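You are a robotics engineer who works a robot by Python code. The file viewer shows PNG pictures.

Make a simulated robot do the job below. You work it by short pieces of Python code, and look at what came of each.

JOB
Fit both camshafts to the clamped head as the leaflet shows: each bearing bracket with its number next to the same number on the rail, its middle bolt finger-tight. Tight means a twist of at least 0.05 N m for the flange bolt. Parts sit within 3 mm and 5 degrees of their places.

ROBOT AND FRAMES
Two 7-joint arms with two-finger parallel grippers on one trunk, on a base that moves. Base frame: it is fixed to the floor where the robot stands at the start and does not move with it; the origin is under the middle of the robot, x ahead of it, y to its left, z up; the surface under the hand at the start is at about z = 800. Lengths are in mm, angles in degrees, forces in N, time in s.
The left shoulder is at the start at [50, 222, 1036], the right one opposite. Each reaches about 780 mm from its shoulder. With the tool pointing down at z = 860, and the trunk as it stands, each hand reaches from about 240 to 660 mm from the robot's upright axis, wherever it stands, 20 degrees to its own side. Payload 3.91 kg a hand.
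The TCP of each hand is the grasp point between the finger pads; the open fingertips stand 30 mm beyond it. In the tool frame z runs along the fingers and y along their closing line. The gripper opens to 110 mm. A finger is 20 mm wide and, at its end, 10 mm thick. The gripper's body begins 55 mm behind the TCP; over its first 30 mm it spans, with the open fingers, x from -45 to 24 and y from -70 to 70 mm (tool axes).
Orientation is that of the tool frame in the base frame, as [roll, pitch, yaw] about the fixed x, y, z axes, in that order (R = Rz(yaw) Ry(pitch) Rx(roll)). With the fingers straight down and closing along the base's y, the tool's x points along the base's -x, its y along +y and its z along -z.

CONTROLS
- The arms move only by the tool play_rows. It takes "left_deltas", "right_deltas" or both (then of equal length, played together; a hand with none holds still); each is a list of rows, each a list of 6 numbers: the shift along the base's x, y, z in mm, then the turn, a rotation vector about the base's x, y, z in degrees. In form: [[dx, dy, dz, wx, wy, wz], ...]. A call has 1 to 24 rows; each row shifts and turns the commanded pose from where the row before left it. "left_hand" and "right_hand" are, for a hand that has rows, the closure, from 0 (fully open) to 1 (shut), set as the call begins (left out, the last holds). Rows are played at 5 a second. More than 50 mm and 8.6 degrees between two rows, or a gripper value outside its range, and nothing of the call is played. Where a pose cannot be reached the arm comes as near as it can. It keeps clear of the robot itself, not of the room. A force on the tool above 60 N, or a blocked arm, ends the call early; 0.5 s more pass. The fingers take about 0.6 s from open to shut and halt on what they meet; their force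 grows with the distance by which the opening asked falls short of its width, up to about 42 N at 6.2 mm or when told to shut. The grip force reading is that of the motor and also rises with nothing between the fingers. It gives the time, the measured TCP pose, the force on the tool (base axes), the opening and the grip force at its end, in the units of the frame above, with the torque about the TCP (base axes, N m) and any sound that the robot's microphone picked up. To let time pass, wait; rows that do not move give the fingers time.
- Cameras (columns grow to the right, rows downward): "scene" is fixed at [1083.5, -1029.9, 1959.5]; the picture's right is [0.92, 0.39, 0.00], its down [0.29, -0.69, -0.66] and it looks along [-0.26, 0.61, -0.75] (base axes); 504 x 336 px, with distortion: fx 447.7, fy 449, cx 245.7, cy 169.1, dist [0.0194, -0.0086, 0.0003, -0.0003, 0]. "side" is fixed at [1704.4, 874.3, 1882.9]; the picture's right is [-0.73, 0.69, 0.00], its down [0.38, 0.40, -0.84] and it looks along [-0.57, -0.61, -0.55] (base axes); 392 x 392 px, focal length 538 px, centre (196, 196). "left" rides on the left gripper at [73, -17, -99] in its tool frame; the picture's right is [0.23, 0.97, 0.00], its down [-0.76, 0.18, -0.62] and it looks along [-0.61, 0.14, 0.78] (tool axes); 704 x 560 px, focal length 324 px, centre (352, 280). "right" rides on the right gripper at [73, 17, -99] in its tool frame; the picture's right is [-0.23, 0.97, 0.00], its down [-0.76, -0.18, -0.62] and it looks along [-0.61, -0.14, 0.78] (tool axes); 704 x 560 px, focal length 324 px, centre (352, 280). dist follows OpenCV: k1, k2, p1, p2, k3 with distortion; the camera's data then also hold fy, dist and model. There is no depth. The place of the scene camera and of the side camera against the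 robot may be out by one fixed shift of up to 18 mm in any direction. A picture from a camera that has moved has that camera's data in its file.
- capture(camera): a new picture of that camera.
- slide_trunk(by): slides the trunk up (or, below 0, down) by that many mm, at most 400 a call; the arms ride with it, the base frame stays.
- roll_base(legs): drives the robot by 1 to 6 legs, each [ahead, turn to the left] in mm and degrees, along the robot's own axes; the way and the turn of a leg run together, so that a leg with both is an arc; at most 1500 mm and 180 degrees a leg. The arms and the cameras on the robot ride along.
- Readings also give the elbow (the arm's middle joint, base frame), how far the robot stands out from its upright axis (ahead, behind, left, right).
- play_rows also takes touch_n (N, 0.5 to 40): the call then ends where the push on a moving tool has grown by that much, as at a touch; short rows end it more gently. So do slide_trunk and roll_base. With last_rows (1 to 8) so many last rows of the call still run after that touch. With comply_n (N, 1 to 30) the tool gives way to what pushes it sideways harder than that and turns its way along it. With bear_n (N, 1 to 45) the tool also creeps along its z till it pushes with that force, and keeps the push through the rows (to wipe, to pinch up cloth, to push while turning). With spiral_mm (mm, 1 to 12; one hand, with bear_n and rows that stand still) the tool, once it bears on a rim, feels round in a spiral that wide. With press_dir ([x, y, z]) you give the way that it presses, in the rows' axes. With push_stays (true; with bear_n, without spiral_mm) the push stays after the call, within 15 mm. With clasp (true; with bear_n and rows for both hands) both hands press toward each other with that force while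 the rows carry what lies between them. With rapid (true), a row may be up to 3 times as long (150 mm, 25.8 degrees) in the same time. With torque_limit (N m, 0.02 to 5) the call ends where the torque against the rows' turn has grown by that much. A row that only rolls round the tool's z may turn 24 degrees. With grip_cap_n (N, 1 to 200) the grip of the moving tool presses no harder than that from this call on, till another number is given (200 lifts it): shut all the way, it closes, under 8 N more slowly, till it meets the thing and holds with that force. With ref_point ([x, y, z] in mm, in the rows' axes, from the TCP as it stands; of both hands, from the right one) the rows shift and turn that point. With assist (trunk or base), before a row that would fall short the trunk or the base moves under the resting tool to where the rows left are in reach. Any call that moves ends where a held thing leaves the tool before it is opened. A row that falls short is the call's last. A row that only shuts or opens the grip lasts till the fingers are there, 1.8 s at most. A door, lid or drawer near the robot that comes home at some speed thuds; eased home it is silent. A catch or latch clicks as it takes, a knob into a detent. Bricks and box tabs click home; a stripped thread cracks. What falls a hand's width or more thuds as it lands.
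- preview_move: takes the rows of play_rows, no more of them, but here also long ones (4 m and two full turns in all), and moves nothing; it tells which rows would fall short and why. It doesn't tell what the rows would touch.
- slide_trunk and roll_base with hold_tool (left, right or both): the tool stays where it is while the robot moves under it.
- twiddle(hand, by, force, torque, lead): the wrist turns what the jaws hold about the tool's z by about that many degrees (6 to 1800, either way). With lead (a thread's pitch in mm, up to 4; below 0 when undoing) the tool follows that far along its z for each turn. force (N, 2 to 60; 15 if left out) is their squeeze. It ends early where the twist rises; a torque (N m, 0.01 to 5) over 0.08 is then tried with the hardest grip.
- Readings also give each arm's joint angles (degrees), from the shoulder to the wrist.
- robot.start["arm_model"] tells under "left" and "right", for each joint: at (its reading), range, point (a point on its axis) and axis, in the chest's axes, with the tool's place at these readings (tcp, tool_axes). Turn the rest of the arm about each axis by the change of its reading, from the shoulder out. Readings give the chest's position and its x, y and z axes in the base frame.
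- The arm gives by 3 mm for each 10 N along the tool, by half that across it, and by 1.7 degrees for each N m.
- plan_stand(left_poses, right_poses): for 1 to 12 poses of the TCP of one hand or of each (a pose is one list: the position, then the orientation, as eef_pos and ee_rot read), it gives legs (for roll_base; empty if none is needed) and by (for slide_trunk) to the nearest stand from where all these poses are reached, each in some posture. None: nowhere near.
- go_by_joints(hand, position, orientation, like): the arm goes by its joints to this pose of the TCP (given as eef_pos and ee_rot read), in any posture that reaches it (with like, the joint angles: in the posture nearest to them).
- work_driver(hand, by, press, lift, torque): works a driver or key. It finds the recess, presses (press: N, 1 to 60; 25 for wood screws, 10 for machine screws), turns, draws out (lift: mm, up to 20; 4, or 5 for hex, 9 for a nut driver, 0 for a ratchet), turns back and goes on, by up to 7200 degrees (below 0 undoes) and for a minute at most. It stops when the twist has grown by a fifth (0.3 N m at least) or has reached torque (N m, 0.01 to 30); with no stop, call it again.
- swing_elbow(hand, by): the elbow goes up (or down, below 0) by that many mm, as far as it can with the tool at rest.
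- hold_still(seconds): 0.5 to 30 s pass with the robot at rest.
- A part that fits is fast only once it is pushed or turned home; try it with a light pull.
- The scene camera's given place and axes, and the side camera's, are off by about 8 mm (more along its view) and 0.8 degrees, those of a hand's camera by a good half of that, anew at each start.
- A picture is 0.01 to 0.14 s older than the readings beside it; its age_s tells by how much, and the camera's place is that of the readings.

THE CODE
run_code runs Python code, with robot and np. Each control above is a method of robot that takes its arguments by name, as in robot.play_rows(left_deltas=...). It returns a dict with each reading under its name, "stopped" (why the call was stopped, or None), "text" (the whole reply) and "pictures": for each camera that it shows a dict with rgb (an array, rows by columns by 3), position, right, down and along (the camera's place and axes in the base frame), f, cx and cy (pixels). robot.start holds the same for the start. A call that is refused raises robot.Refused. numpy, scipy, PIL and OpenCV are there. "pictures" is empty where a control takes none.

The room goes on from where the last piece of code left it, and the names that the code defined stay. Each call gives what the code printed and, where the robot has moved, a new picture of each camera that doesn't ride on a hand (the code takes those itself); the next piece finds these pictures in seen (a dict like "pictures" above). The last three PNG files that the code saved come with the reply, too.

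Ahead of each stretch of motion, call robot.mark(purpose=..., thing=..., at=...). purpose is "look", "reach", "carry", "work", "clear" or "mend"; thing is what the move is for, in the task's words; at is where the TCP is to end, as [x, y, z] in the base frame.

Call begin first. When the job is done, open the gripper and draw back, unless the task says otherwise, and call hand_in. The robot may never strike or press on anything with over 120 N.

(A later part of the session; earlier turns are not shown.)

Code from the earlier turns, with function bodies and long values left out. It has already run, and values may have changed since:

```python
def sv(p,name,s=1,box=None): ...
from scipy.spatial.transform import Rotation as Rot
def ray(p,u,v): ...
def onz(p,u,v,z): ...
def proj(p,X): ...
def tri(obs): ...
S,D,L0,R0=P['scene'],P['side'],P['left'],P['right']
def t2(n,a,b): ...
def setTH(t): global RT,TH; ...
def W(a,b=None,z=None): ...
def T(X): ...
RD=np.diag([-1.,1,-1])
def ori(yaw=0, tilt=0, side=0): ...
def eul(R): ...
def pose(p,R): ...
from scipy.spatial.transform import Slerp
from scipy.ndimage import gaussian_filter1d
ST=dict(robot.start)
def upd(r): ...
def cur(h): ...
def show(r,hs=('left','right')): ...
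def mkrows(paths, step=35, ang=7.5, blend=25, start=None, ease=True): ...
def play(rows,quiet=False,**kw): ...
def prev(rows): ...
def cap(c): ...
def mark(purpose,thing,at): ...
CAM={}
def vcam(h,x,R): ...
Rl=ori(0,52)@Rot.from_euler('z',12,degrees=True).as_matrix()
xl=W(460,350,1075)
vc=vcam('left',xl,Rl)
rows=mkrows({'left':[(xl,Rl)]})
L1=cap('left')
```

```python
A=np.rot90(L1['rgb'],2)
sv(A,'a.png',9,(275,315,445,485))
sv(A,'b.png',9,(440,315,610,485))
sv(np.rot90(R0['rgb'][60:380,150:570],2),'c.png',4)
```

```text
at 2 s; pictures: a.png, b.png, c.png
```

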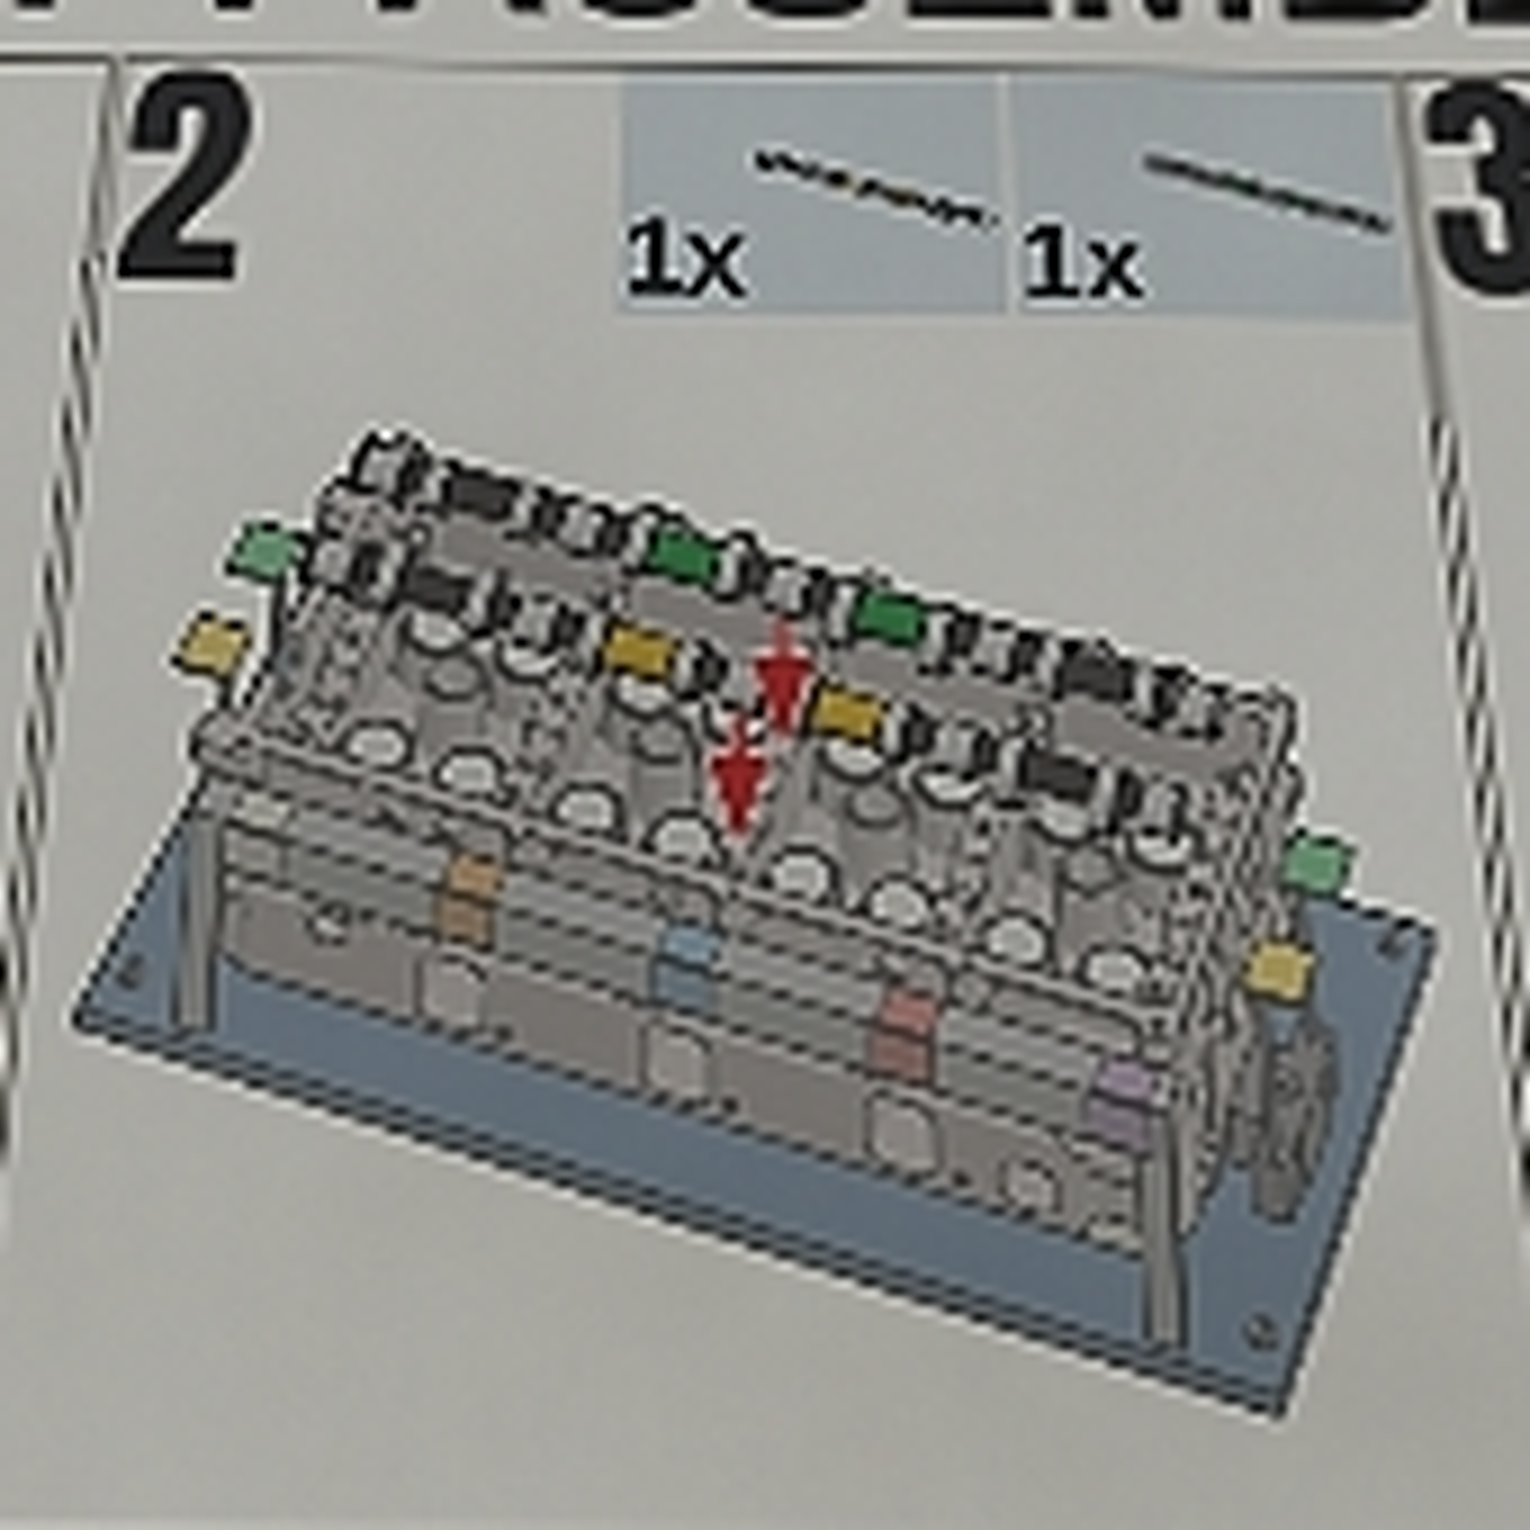

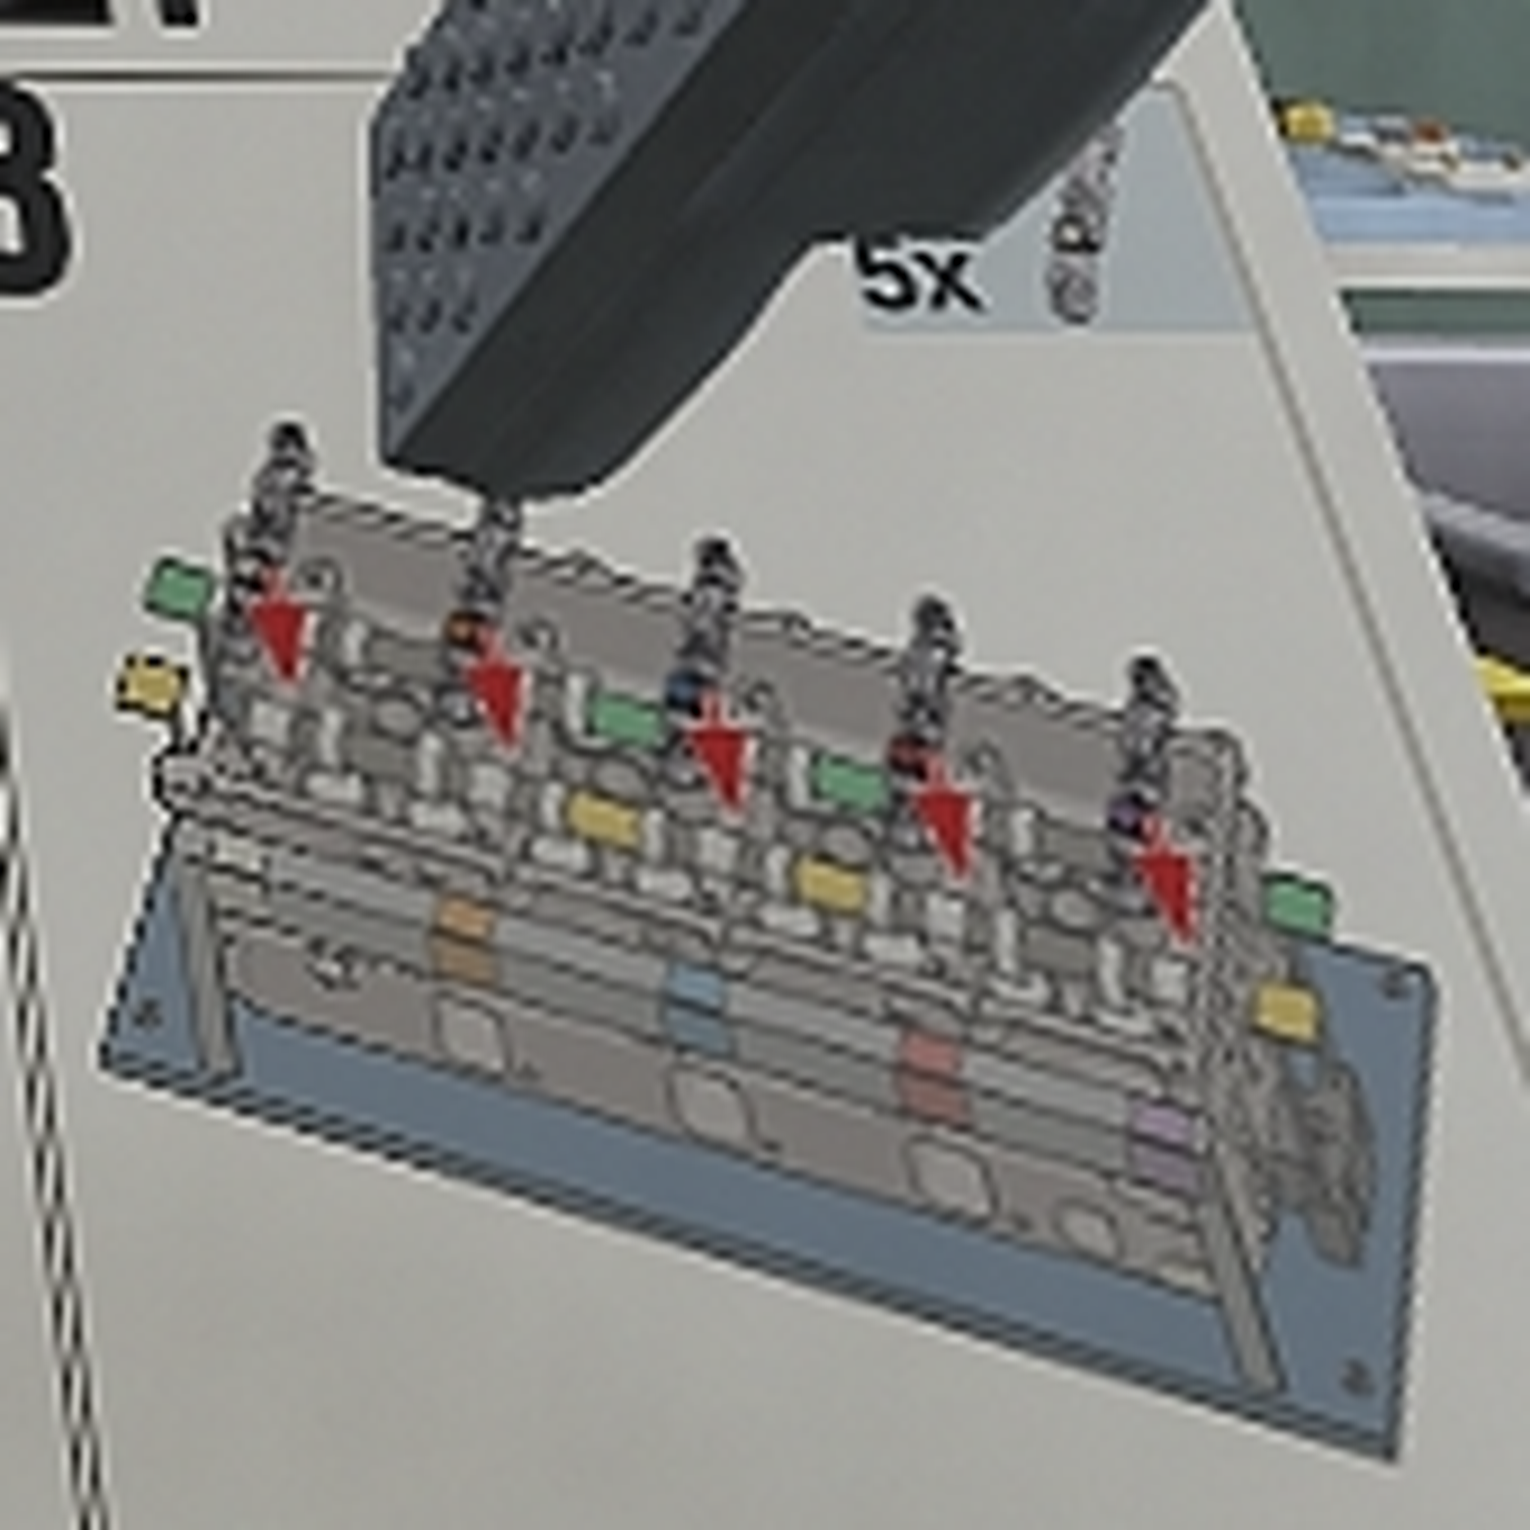

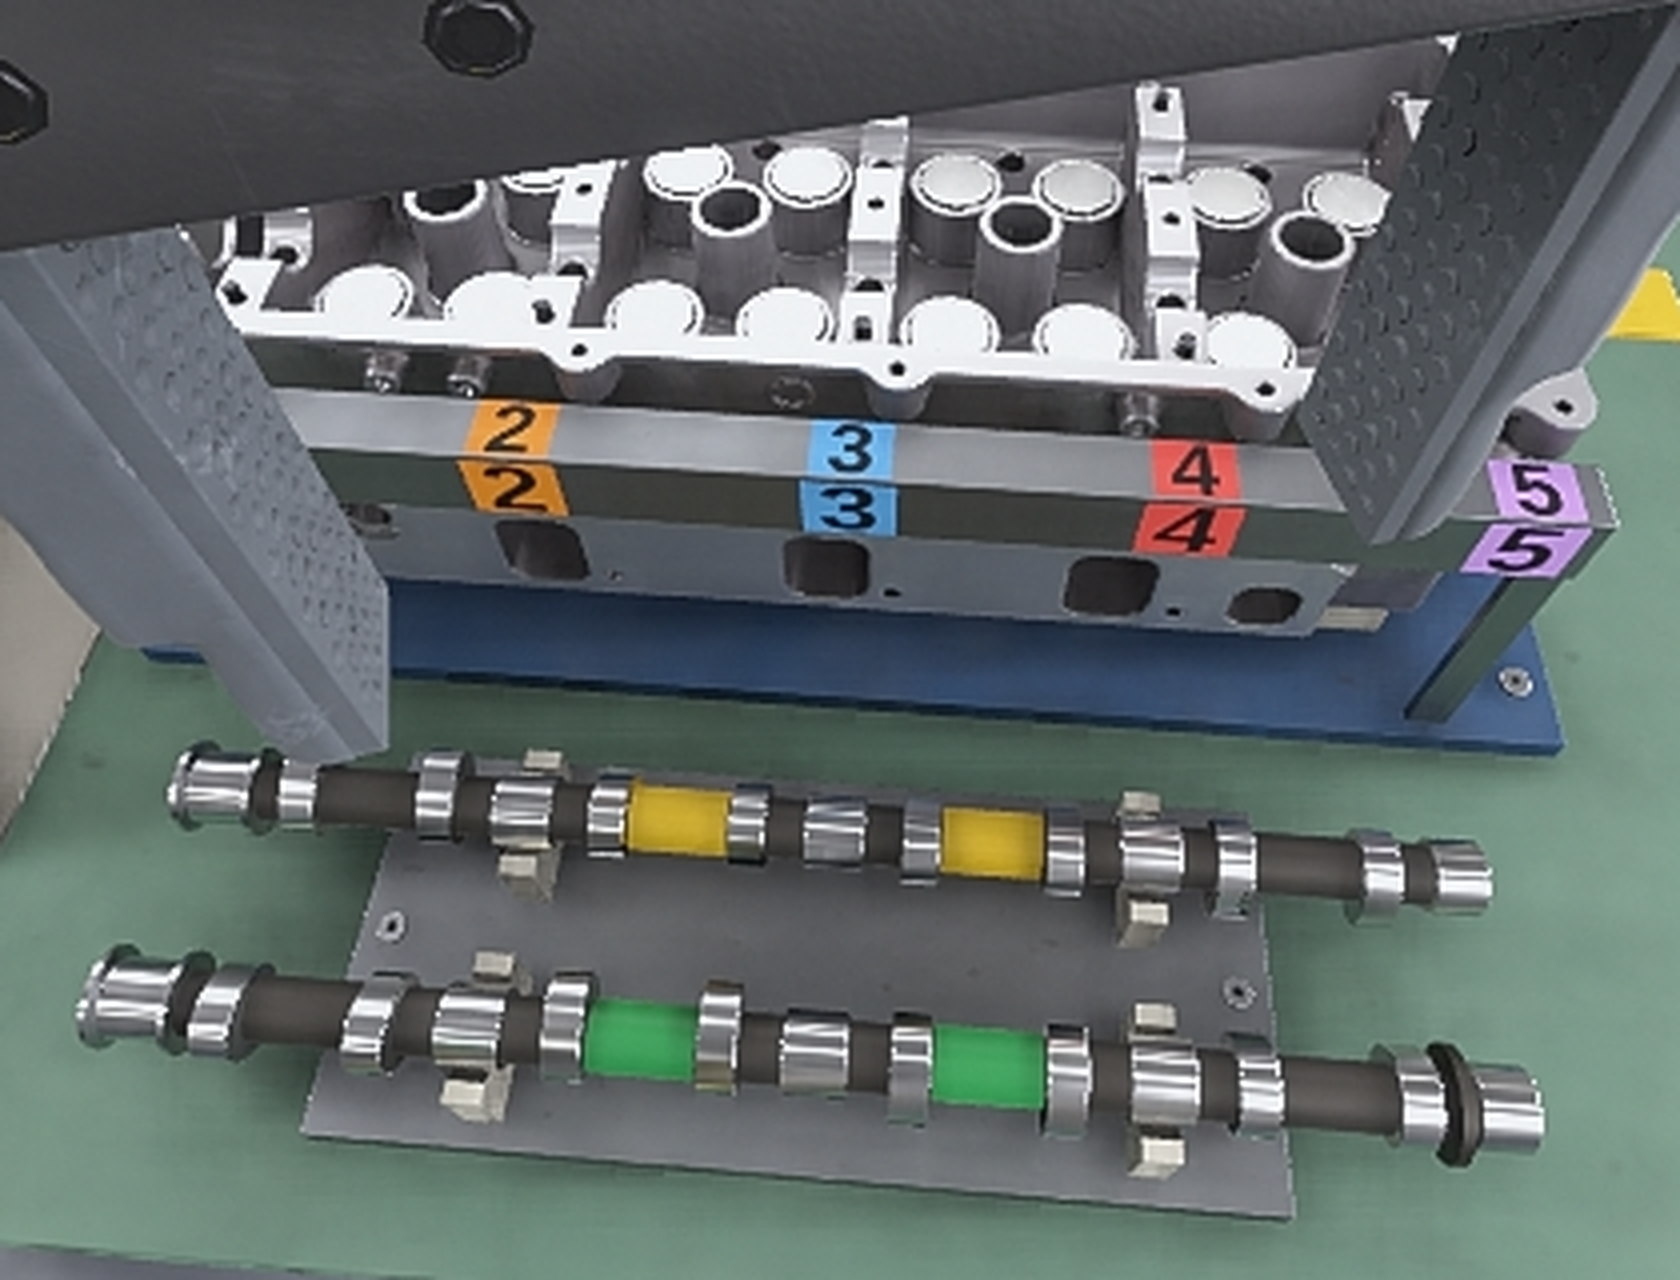

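```python
from scipy.optimize import least_squares
AM=robot.start['arm_model']
def fk(h,q):
    m=AM[h];R=np.eye(3);t=np.zeros(3);pts=[]
    for i in range(7):
        p=np.array(m['point'][i]);ax=np.array(m['axis'][i]);ax=ax/np.linalg.norm(ax)
        pts.append(R@p+t)
        Ri=Rot.from_rotvec(ax*np.radians(q[i]-m['at'][i])).as_matrix()
        t=t+R@(p-Ri@p);R=R@Ri
    return R@np.array(m['tcp'])+t,R@np.array(m['tool_axes']).T,np.array(pts)
def chest(): return np.array(ST['chest position'],float),np.array(ST['chest axes'],float).T
def standT(a,b,hd,z=1036): return W(a,b,z),RT@Rot.from_euler('z',hd,degrees=True).as_matrix()
def ik(h,x,R,ch,q0,w=0.02):
    cp,cR=ch;xc=cR.T@(x-cp);Rc=cR.T@R;rg=np.array(AM[h]['range']);q0=np.clip(np.array(q0,float),rg[:,0]+1,rg[:,1]-1)
    mid=rg.mean(1);half=(rg[:,1]-rg[:,0])/2
    def f(q):
        p,Rr,_=fk(h,q);return np.r_[p-xc,3*Rot.from_matrix(Rr@Rc.T).as_rotvec(degrees=True),w*0.3*(q-q0),2*((q-mid)/half)**6]
    s=least_squares(f,q0,bounds=(rg[:,0],rg[:,1]))
    return s.x,np.linalg.norm(s.fun[:6]),np.array([T(cp+cR@p) for p in fk(h,s.x)[2]])
cp,cR=chest();p,R,_=fk('left',ST['left_joint angles']);print(cp+cR@p,cur('left')[0],ST['chest position'],ST['robot x, y, heading'])
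x,R=cur('left')
with np.printoptions(precision=4): print(R.T@(L1['position']-x),R.T@L1['right'],R.T@L1['along'])
for zt in (1036,1136):
  ch=standT(175,-182,0,zt)
  for h,b,yw,q0 in (('left',-19,-90,[90,60,-80,100,-80,90,100]),('right',-345,90,ST['right_joint angles'])):
    q=q0
    for a,z in ((458,1000),(458,870),(742,1030),(742,975)):
        q,e,pts=ik(h,W(a,b,z),ori(yw),ch,q);print(zt,h,a,z,q,round(e,1),pts[3])
```

```text
[ 543.   194.7 1075.7] [ 542.7  195.4 1076.4] [0.7, -0.8, 1036.2] [3.0, 3.1, -0.0]
[ 73.0642 -17.9849 -99.0937] [0.2279 0.9738 0.0005] [-0.6071  0.1417  0.7819]
1036 left 458 1000 [ 147.3   47.4 -116.4  129.6  -49.8   83.1  160.6] 0.0 [ 348.2  247.2 1211.8]
1036 left 458 870 [ 129.7   46.  -125.7  139.2  -75.4   67.3  171.7] 0.1 [ 400.4  243.2 1166.4]
1036 left 742 1030 [ 119.5   15.1 -115.5   47.6  -58.    97.4  118.2] 0.0 [ 483.4  100.4 1172.3]
1036 left 742 975 [ 114.1   19.3 -112.1   55.9  -63.8   92.   122.6] 0.0 [ 490.1  121.  1146.2]
1036 right 458 1000 [ -66.   134.   103.   132.4  -59.9  103.5 -172. ] 30.9 [ 424.9 -604.7 1130. ]
1036 right 458 870 [ -66.   133.1   71.5  142.8  -84.7   80.  -172. ] 24.9 [ 426.1 -608.5 1118.7]
1036 right 742 1030 [ -60.   147.    76.2   97.4  -91.    81.1 -172. ] 145.4 [ 452.7 -550.  1162.1]
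1036 right 742 975 [ -55.7  147.    60.4  103.7  -95.4   65.2 -172. ] 134.8 [ 444.5 -551.7 1174. ]
1136 left 458 1000 [ 136.3   46.1 -125.3  138.2  -67.8   69.1  168.1] 0.1 [ 384.1  243.2 1285.7]
1136 left 458 870 [  53.5   50.9  -70.4  137.  -112.4   99.3  170.2] 0.1 [ 391.5  259.3 1021. ]
1136 left 742 1030 [ 106.3   22.2 -104.5   60.   -72.9   90.7  126. ] 0.0 [ 497.8  134.9 1210.8]
1136 left 742 975 [ 101.1   23.2 -105.6   62.6  -75.8   85.   127.4] 0.0 [ 501.7  140.  1185.1]
1136 right 458 1000 [ -66.   132.4   79.6  141.9  -78.3   85.7 -172. ] 27.8 [ 422.9 -610.9 1220.3]
1136 right 458 870 [ -59.1  147.    36.5  138.2  -99.9   48.3 -172. ] 5.7 [ 452.9 -556.3 1253.9]
1136 right 742 1030 [ -57.   147.    53.9  105.7 -100.    57.1 -172. ] 126.2 [ 448.1 -552.7 1267. ]
1136 right 742 975 [ -61.4  147.    49.5  105.6 -105.8   50.3 -172. ] 116.8 [ 457.6 -553.5 1248.2]
at 2 s; pictures: none, as the robot has not moved
```

```python
for a0,zt in ((160,1036),(160,1116),(180,1116)):
  ch=standT(a0,-182,0,zt)
  for h,b,yw,q0 in (('left',-19,90,[108,54,-83,106,-90,90,-50]),('right',-345,-90,[-15,136,44,90,-50,100,-60])):
    q=q0
    for a,z in ((458,1060),(458,870),(742,1040),(742,975)):
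        q,e,pts=ik(h,W(a,b,z),ori(yw),ch,q);print(a0,zt,h,a,z,q,round(e,1),pts[3])
def rc(u,v): return (570-u/4,380-v/4)
for n,pts in dict(green=[(140,998),(468,1027),(815,1052),(1166,1082),(1510,1108)],yellow=[(218,787),(522,812),(834,833),(1149,857),(1462,878)]).items():
    print(n,[T(onz(R0,*rc(*p),845)) for p in pts])
sv(S,'a.png',8,(80,120,280,300))
```

```text
160 1036 left 458 1060 [ 141.8   46.9 -102.9  118.7  -47.3   96.4  -19.8] 0.0 [ 348.   244.  1204.4]
160 1036 left 458 870 [ 109.5   51.6 -104.9  136.1  -81.2   81.8   -7.7] 0.0 [ 400.3  261.3 1098.1]
160 1036 left 742 1040 [ 117.5   10.1 -115.3   36.   -58.3  100.9  -67.2] 0.0 [ 476.5   74.4 1165.4]
160 1036 left 742 975 [ 112.3   16.  -111.7   48.3  -64.2   93.4  -61. ] 0.0 [ 482.3  104.5 1139.4]
160 1036 right 458 1060 [-29.9 135.   67.4 118.7 -44.1  91.9 -24.1] 0.0 [ 328.  -601.7 1225.9]
160 1036 right 458 870 [-48.6 136.   51.4 136.1 -73.9  65.3 -11.4] 0.0 [ 386.8 -599.8 1175.5]
160 1036 right 742 1040 [-66.  147.   84.7  70.7 -74.3  90.7 -51.3] 54.1 [ 448.7 -549.6 1140.3]
160 1036 right 742 975 [-66.  147.   73.8  74.2 -70.9  81.6 -51.1] 46.7 [ 449.8 -550.2 1136.8]
160 1116 left 458 1060 [ 130.    50.1 -102.8  129.   -58.9   89.   -14.3] 0.0 [ 370.4  256.1 1244.8]
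160 1116 left 458 870 [  90.7   51.4 -104.4  135.   -99.5   79.9   -5.6] 0.0 [ 410.8  260.7 1113.7]
160 1116 left 742 1040 [ 109.8   17.2 -108.6   50.2  -67.6   92.8  -59.6] 0.0 [ 484.8  110.4 1208.2]
160 1116 left 742 975 [ 102.6   19.8 -106.3   55.2  -73.4   87.2  -56.7] 0.0 [ 490.8  123.  1173.2]
160 1116 right 458 1060 [-37.  133.1  62.7 129.1 -54.3  81.1 -19.5] 0.0 [ 347.3 -609.5 1283.3]
160 1116 right 458 870 [-59.6 141.3  43.1 135.  -91.   55.1  -3.1] 0.1 [ 425.2 -579.6 1225.2]
160 1116 right 742 1040 [-66.  147.   71.3  75.1 -70.2  79.2 -51.1] 46.1 [ 450.  -550.4 1216. ]
160 1116 right 742 975 [-66.  147.   60.7  79.4 -67.9  67.6 -50.7] 48.9 [ 450.7 -551.7 1212.5]
180 1116 left 458 1060 [ 130.9   51.3 -101.3  132.8  -57.3   88.9  -11.4] 0.0 [ 384.7  260.2 1244.8]
180 1116 left 458 870 [  90.3   52.2 -104.8  139.1 -101.    80.4   -2.2] 0.0 [ 427.8  263.4 1111.9]
180 1116 left 742 1040 [ 111.5   21.5 -108.4   59.7  -67.7   91.6  -54.8] 0.0 [ 496.3  131.8 1214.2]
180 1116 left 742 975 [ 103.9   23.8 -106.3   64.   -73.9   86.3  -52.1] 0.0 [ 503.1  142.7 1178. ]
180 1116 right 458 1060 [-34.7 132.   63.  132.8 -52.7  80.6 -17.2] 0.0 [ 358.3 -613.6 1285.4]
180 1116 right 458 870 [-59.3 141.   42.6 139.1 -93.8  55.1   1.4] 0.1 [ 443.8 -581.  1225.8]
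180 1116 right 742 1040 [-66.  147.   72.3  76.8 -70.2  82.1 -49.2] 35.2 [ 470.  -550.3 1216.3]
180 1116 right 742 975 [-66.  147.   61.5  81.2 -68.2  70.2 -48.8] 37.9 [ 470.6 -551.6 1212.8]
green [array([459.6,  33.3, 845. ]), array([459.3, -73.4, 845. ]), array([ 460.5, -183. ,  845. ]), array([ 460.4, -291.3,  845. ]), array([ 461.3, -394.9,  845. ])]
yellow [array([529.2,  35.7, 845. ]), array([528.5, -73.4, 845. ]), array([ 529.5, -182.4,  845. ]), array([ 529.4, -290. ,  845. ]), array([ 530.4, -394.6,  845. ])]
at 2 s; pictures: a.png
```

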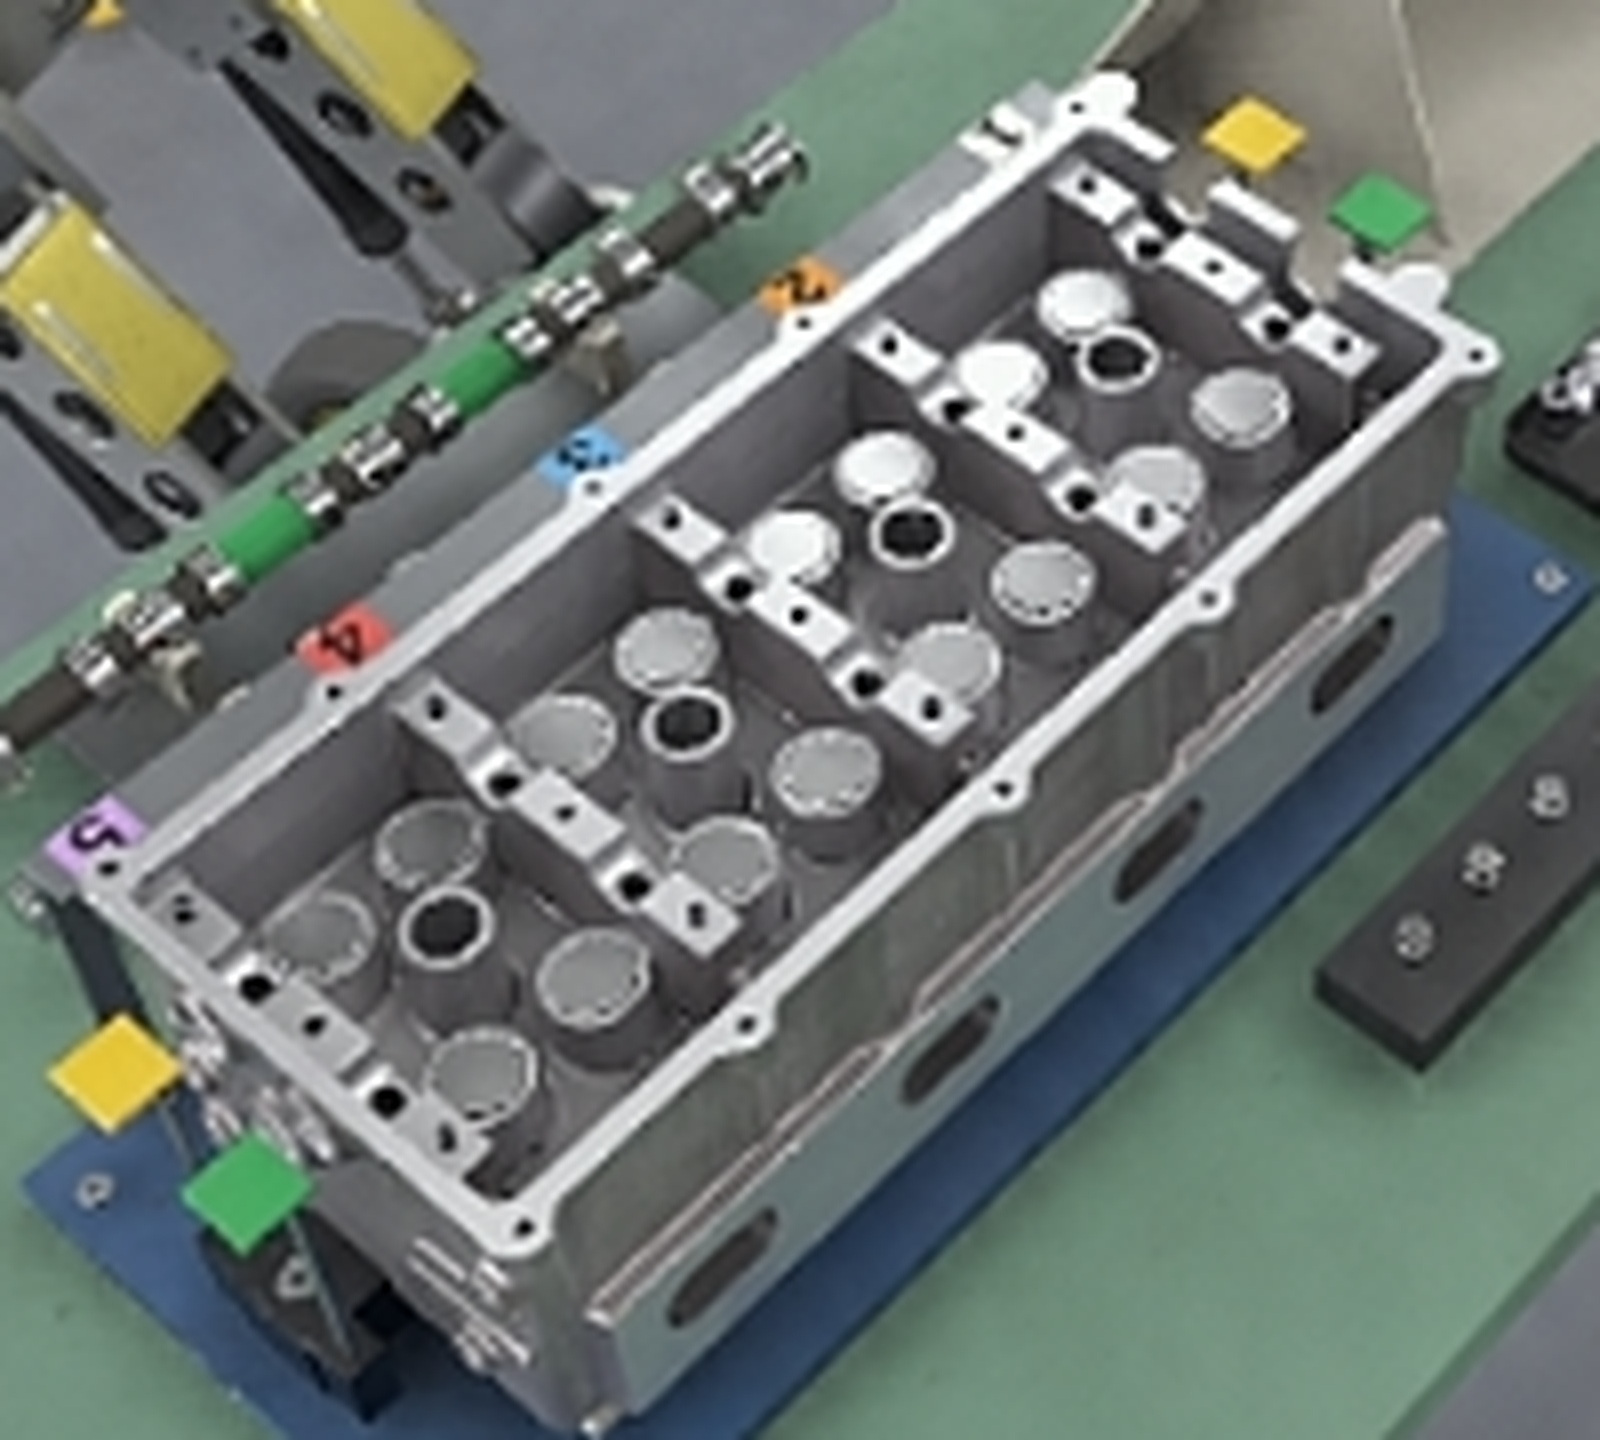

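```python
PICS={}
def snap(name,c):
    p=dict(cap(c));p['cam']=c
    if c in('left','right'): p['tcp'],p['R']=cur(c)
    PICS[name]=p;return p
for n,p,c in (('S0',S,'scene'),('D0',D,'side'),('L0',L0,'left'),('R0',R0,'right'),('L1',L1,'left')):
    p=dict(p);p['cam']=c
    if n in('L0','R0'):
        p['tcp']=np.array(robot.start[c+'_eef_pos'],float);p['R']=Rot.from_euler('xyz',robot.start[c+'_ee_rot'],degrees=True).as_matrix()
    if n=='L1': p['tcp'],p['R']=cur('left')
    PICS[n]=p
xl=np.array([286.,163,1030]);Rl=RT.T@ori(90)
rows=mkrows({'left':[(xl,Rl)]},ang=8);print(len(rows['left']));pv=prev(rows)
if 'every row' in pv['text']:
    mark('reach','green camshaft',xl)
    r=play(rows,left_hand=0.45)
    print(ST['stands out'])
```

```text
18
preview: every row is in reach
t 6.6 stopped: None
left T [ 224.4  242.2 1029.2] rotT [ -0.   -0.4 107.3] F [-0.8  0.7  0. ] M [ 0.   -0.01  0.  ] open 60.6 gf 0.0 
   q [127.6, 49.8, -90.1, 125.3, -53.4, 99.1, -11.8] elbT [  73.  482. 1162.]
  | left joints allow a turn about the tool's z of: [170.0, -200.0]
[409.0, 293.0, 495.0, 489.0]
at 7 s; pictures: scene, side
```

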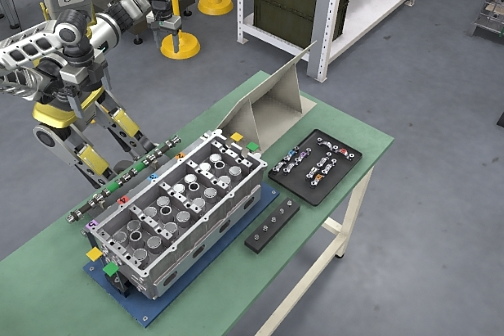

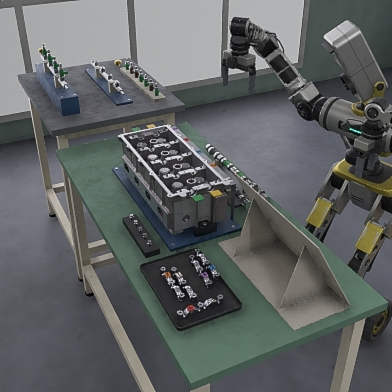

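```python
snap('L2','left')
g=W(175,-182,0)[:2]-np.array(ST['chest position'][:2]);hd=np.degrees(np.arctan2(g[1],g[0]))
legs=[[0,float(hd)],[float(np.linalg.norm(g)),0],[0,float(-17.3-hd)]];print(legs)
mark('reach','green camshaft',W(461,-19,1030))
r=upd(robot.roll_base(legs=legs));show(r)
print(ST['robot x, y, heading'],T(ST['chest position']),ST['chest axes'])
sv(snap('L3','left'),'l.png',2.2,(0,0,704,400));sv(snap('R1','right'),'r.png',2.2,(0,0,704,400))
```

```text
[[0, -63.522871840164164], [251.59077608000126, 0], [0, 46.22287184016416]]
t 13.5 stopped: None
left T [ 457.7  -30.9 1029.3] rotT [-0.1 -0.2 88.5] F [-0.8  0.6 -0.7] M [ 0.03 -0.01  0.03] open 60.6 gf 0.1 
   q [129.0, 49.9, -91.3, 125.3, -52.9, 98.5, -12.2] elbT [ 392.  245. 1166.]
right T [ 525.1 -521.2 1188.9] rotT [ 0.   0.1 -1.2] F [-0.1 -1.1 -0.1] M [0.02 0.01 0.  ] open 109.9 gf 0.0 
   q [-15.0, 136.7, 44.0, 79.2, -45.7, 113.7, -156.3] elbT [ 281. -606. 1249.]
[108.5, -230.5, -19.0] [ 168.7 -186.7 1035.9] [[0.9466, -0.3225, 0.0001], [0.3225, 0.9466, 0.0002], [-0.0002, -0.0002, 1.0]]
at 13 s; pictures: scene, side, l.png, r.png
```

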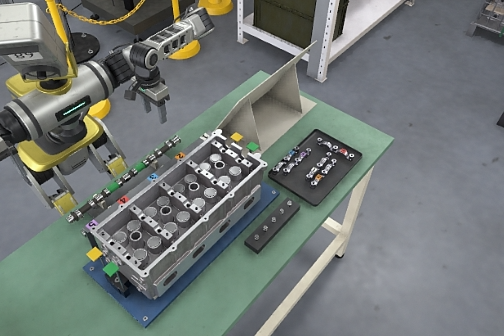

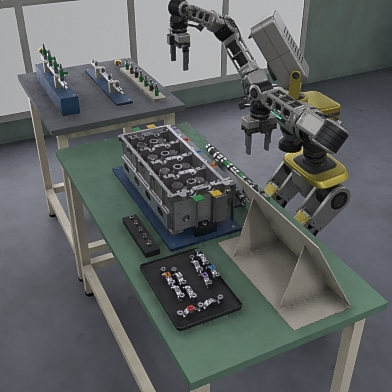

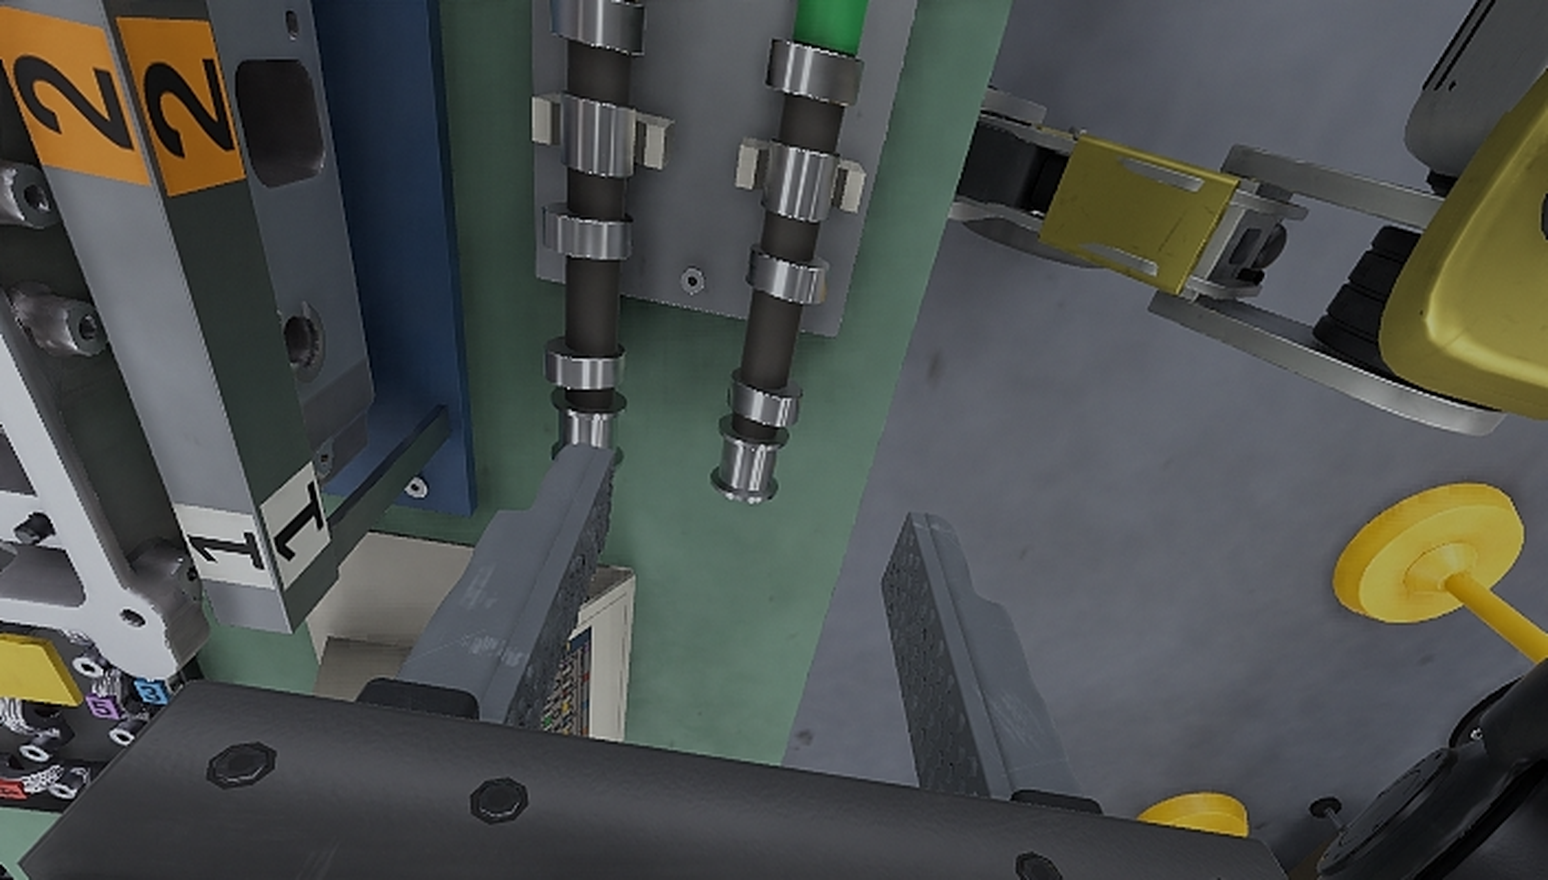

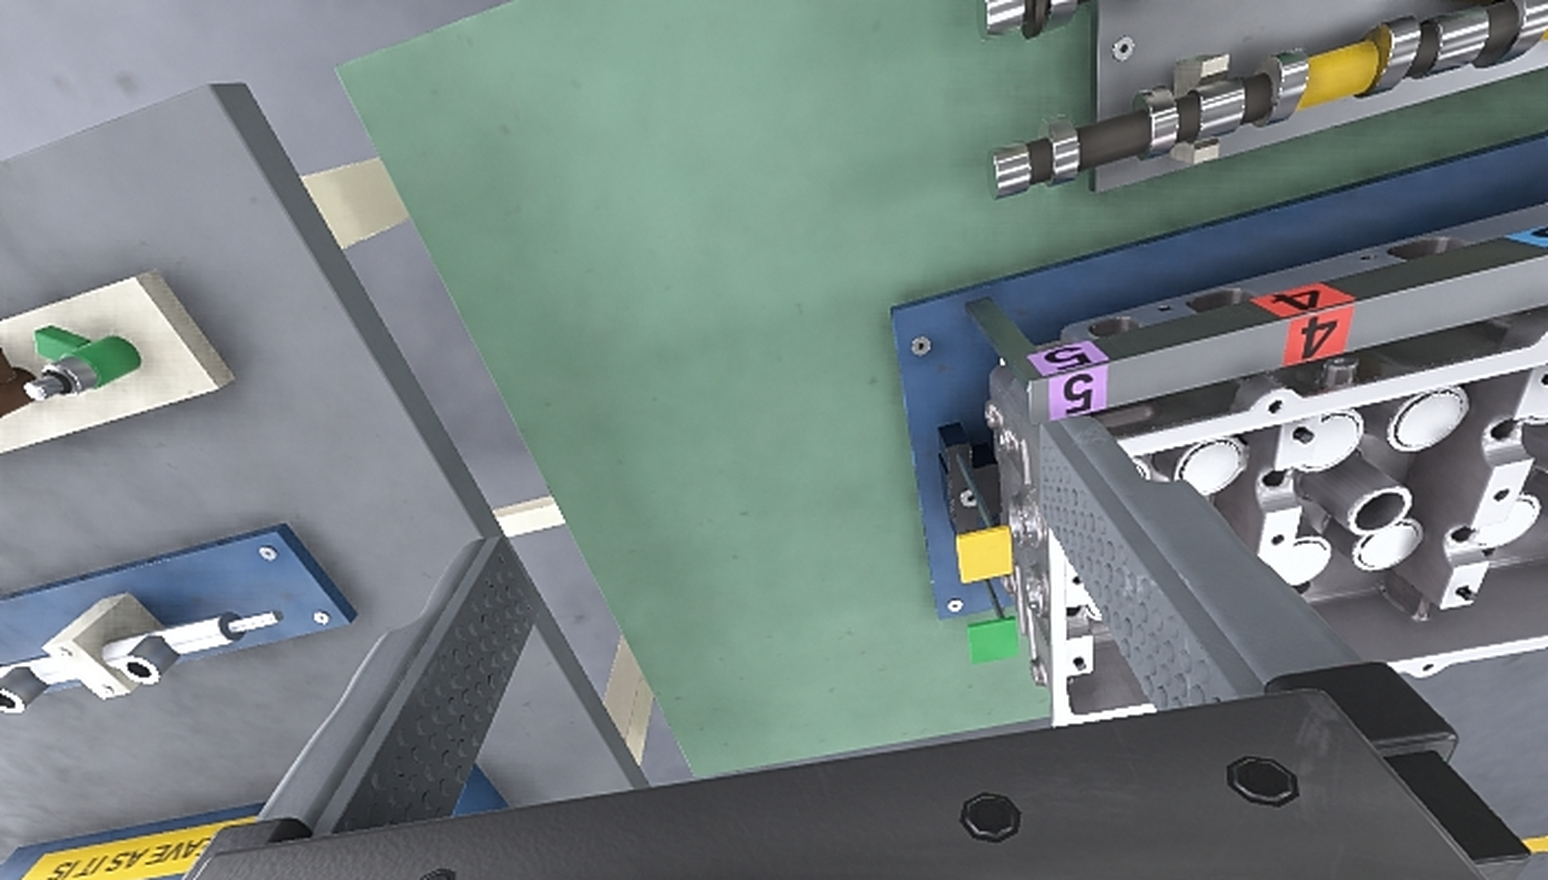

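```python
xr=W(461,-335,1030);Rr=ori(-90)
q1,e,_=ik('right',xr,Rr,chest(),ST['left_joint angles']);print(q1,e)
q0=np.array(ST['right_joint angles']);cp,cR=chest()
for s in np.linspace(0,1,9):
    p,R,pts=fk('right',q0+(q1-q0)*s);print(round(s,2),T(cp+cR@p),T(cR@R[:,2]),T(cp+cR@pts[3]))
prev(mkrows({'right':[(xr,Rr),(W(461,-345,870),Rr),(W(461,-345,1040),Rr),(W(742,-345,1030),Rr),(W(742,-345,975),Rr)]}));
```

```text
[ 137.2   44.1 -101.6  122.4  -50.2   91.5  -16.1] 0.004174222187116322
0.0 [ 525.2 -520.8 1188.8] [-0.  0. -1.] [ 281.2 -605.7 1250.6]
0.12 [ 479.9 -597.4 1173.7] [ 0.1  0.1 -1. ] [ 213.2 -648.5 1215.1]
0.25 [ 455.9 -632.9 1128.3] [ 0.2  0.3 -0.9] [ 177.7 -681.  1155.3]
0.38 [ 462.9 -621.1 1079. ] [ 0.2  0.5 -0.9] [ 182.1 -701.3 1092.3]
0.5 [ 487.6 -567.6 1049.6] [ 0.1  0.6 -0.8] [ 221.4 -708.  1047.6]
0.62 [ 505.6 -489.3 1044.2] [ 0.   0.6 -0.8] [ 279.7 -700.9 1037. ]
0.75 [ 501.7 -409.8 1048.1] [-0.1  0.5 -0.9] [ 335.8 -680.5 1065.1]
0.88 [ 481.1 -353.  1044. ] [-0.1  0.3 -1. ] [ 369.1 -648.5 1124.8]
1.0 [ 461. -335. 1030.] [ 0.  0. -1.] [ 366.2 -606.9 1199.8]
preview: right hand would fall short: row 14, 15, 16, 17 (row 14: joint 2 at its end (1 is at the shoulder); short by 38.0 mm and 0.0 degrees; another posture of the arm reaches the last pose; with assist the robot looks for a place from which the rows are in reach)
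at 13 s; pictures: scene, side
```

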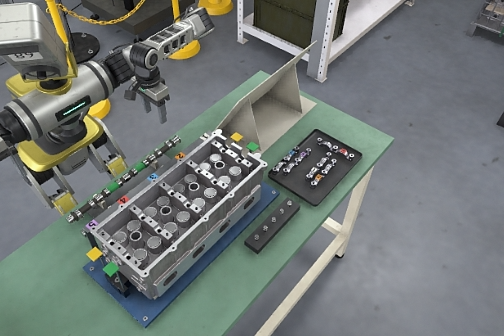

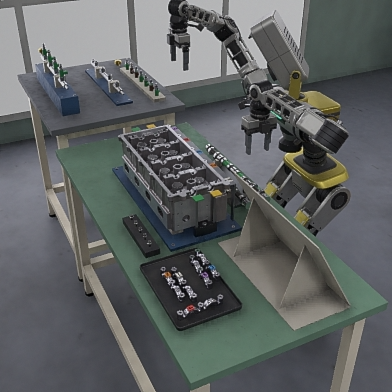

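```python
mark('reach','green camshaft',xr)
r=upd(robot.go_by_joints(hand='right',position=[float(x) for x in xr],orientation=[float(x) for x in eul(Rr)],like=[129,48,-92,123,-53,97,-14]));show(r)
sv(snap('R2','right'),'r.png',2.2,(0,0,704,400))
```

```text
t 18.5 stopped: None
left T [ 457.7  -30.5 1029.2] rotT [-0.1 -0.2 88.6] F [-0.3 -0.1  1.2] M [-0.03 -0.02  0.  ] open 60.6 gf 0.0 
   q [129.5, 49.8, -91.8, 125.3, -52.7, 98.2, -12.4] elbT [ 389.  244. 1168.]
right T [ 460.7 -335.1 1030.2] rotT [  0.    0.3 -90. ] F [ 0.8 -0.4 -0.3] M [ 0.01 -0.01  0.02] open 109.9 gf 0.1 
   q [125.8, 45.1, -88.9, 122.3, -54.1, 97.9, -11.2] elbT [ 389. -611. 1169.]
at 19 s; pictures: scene, side, r.png
```

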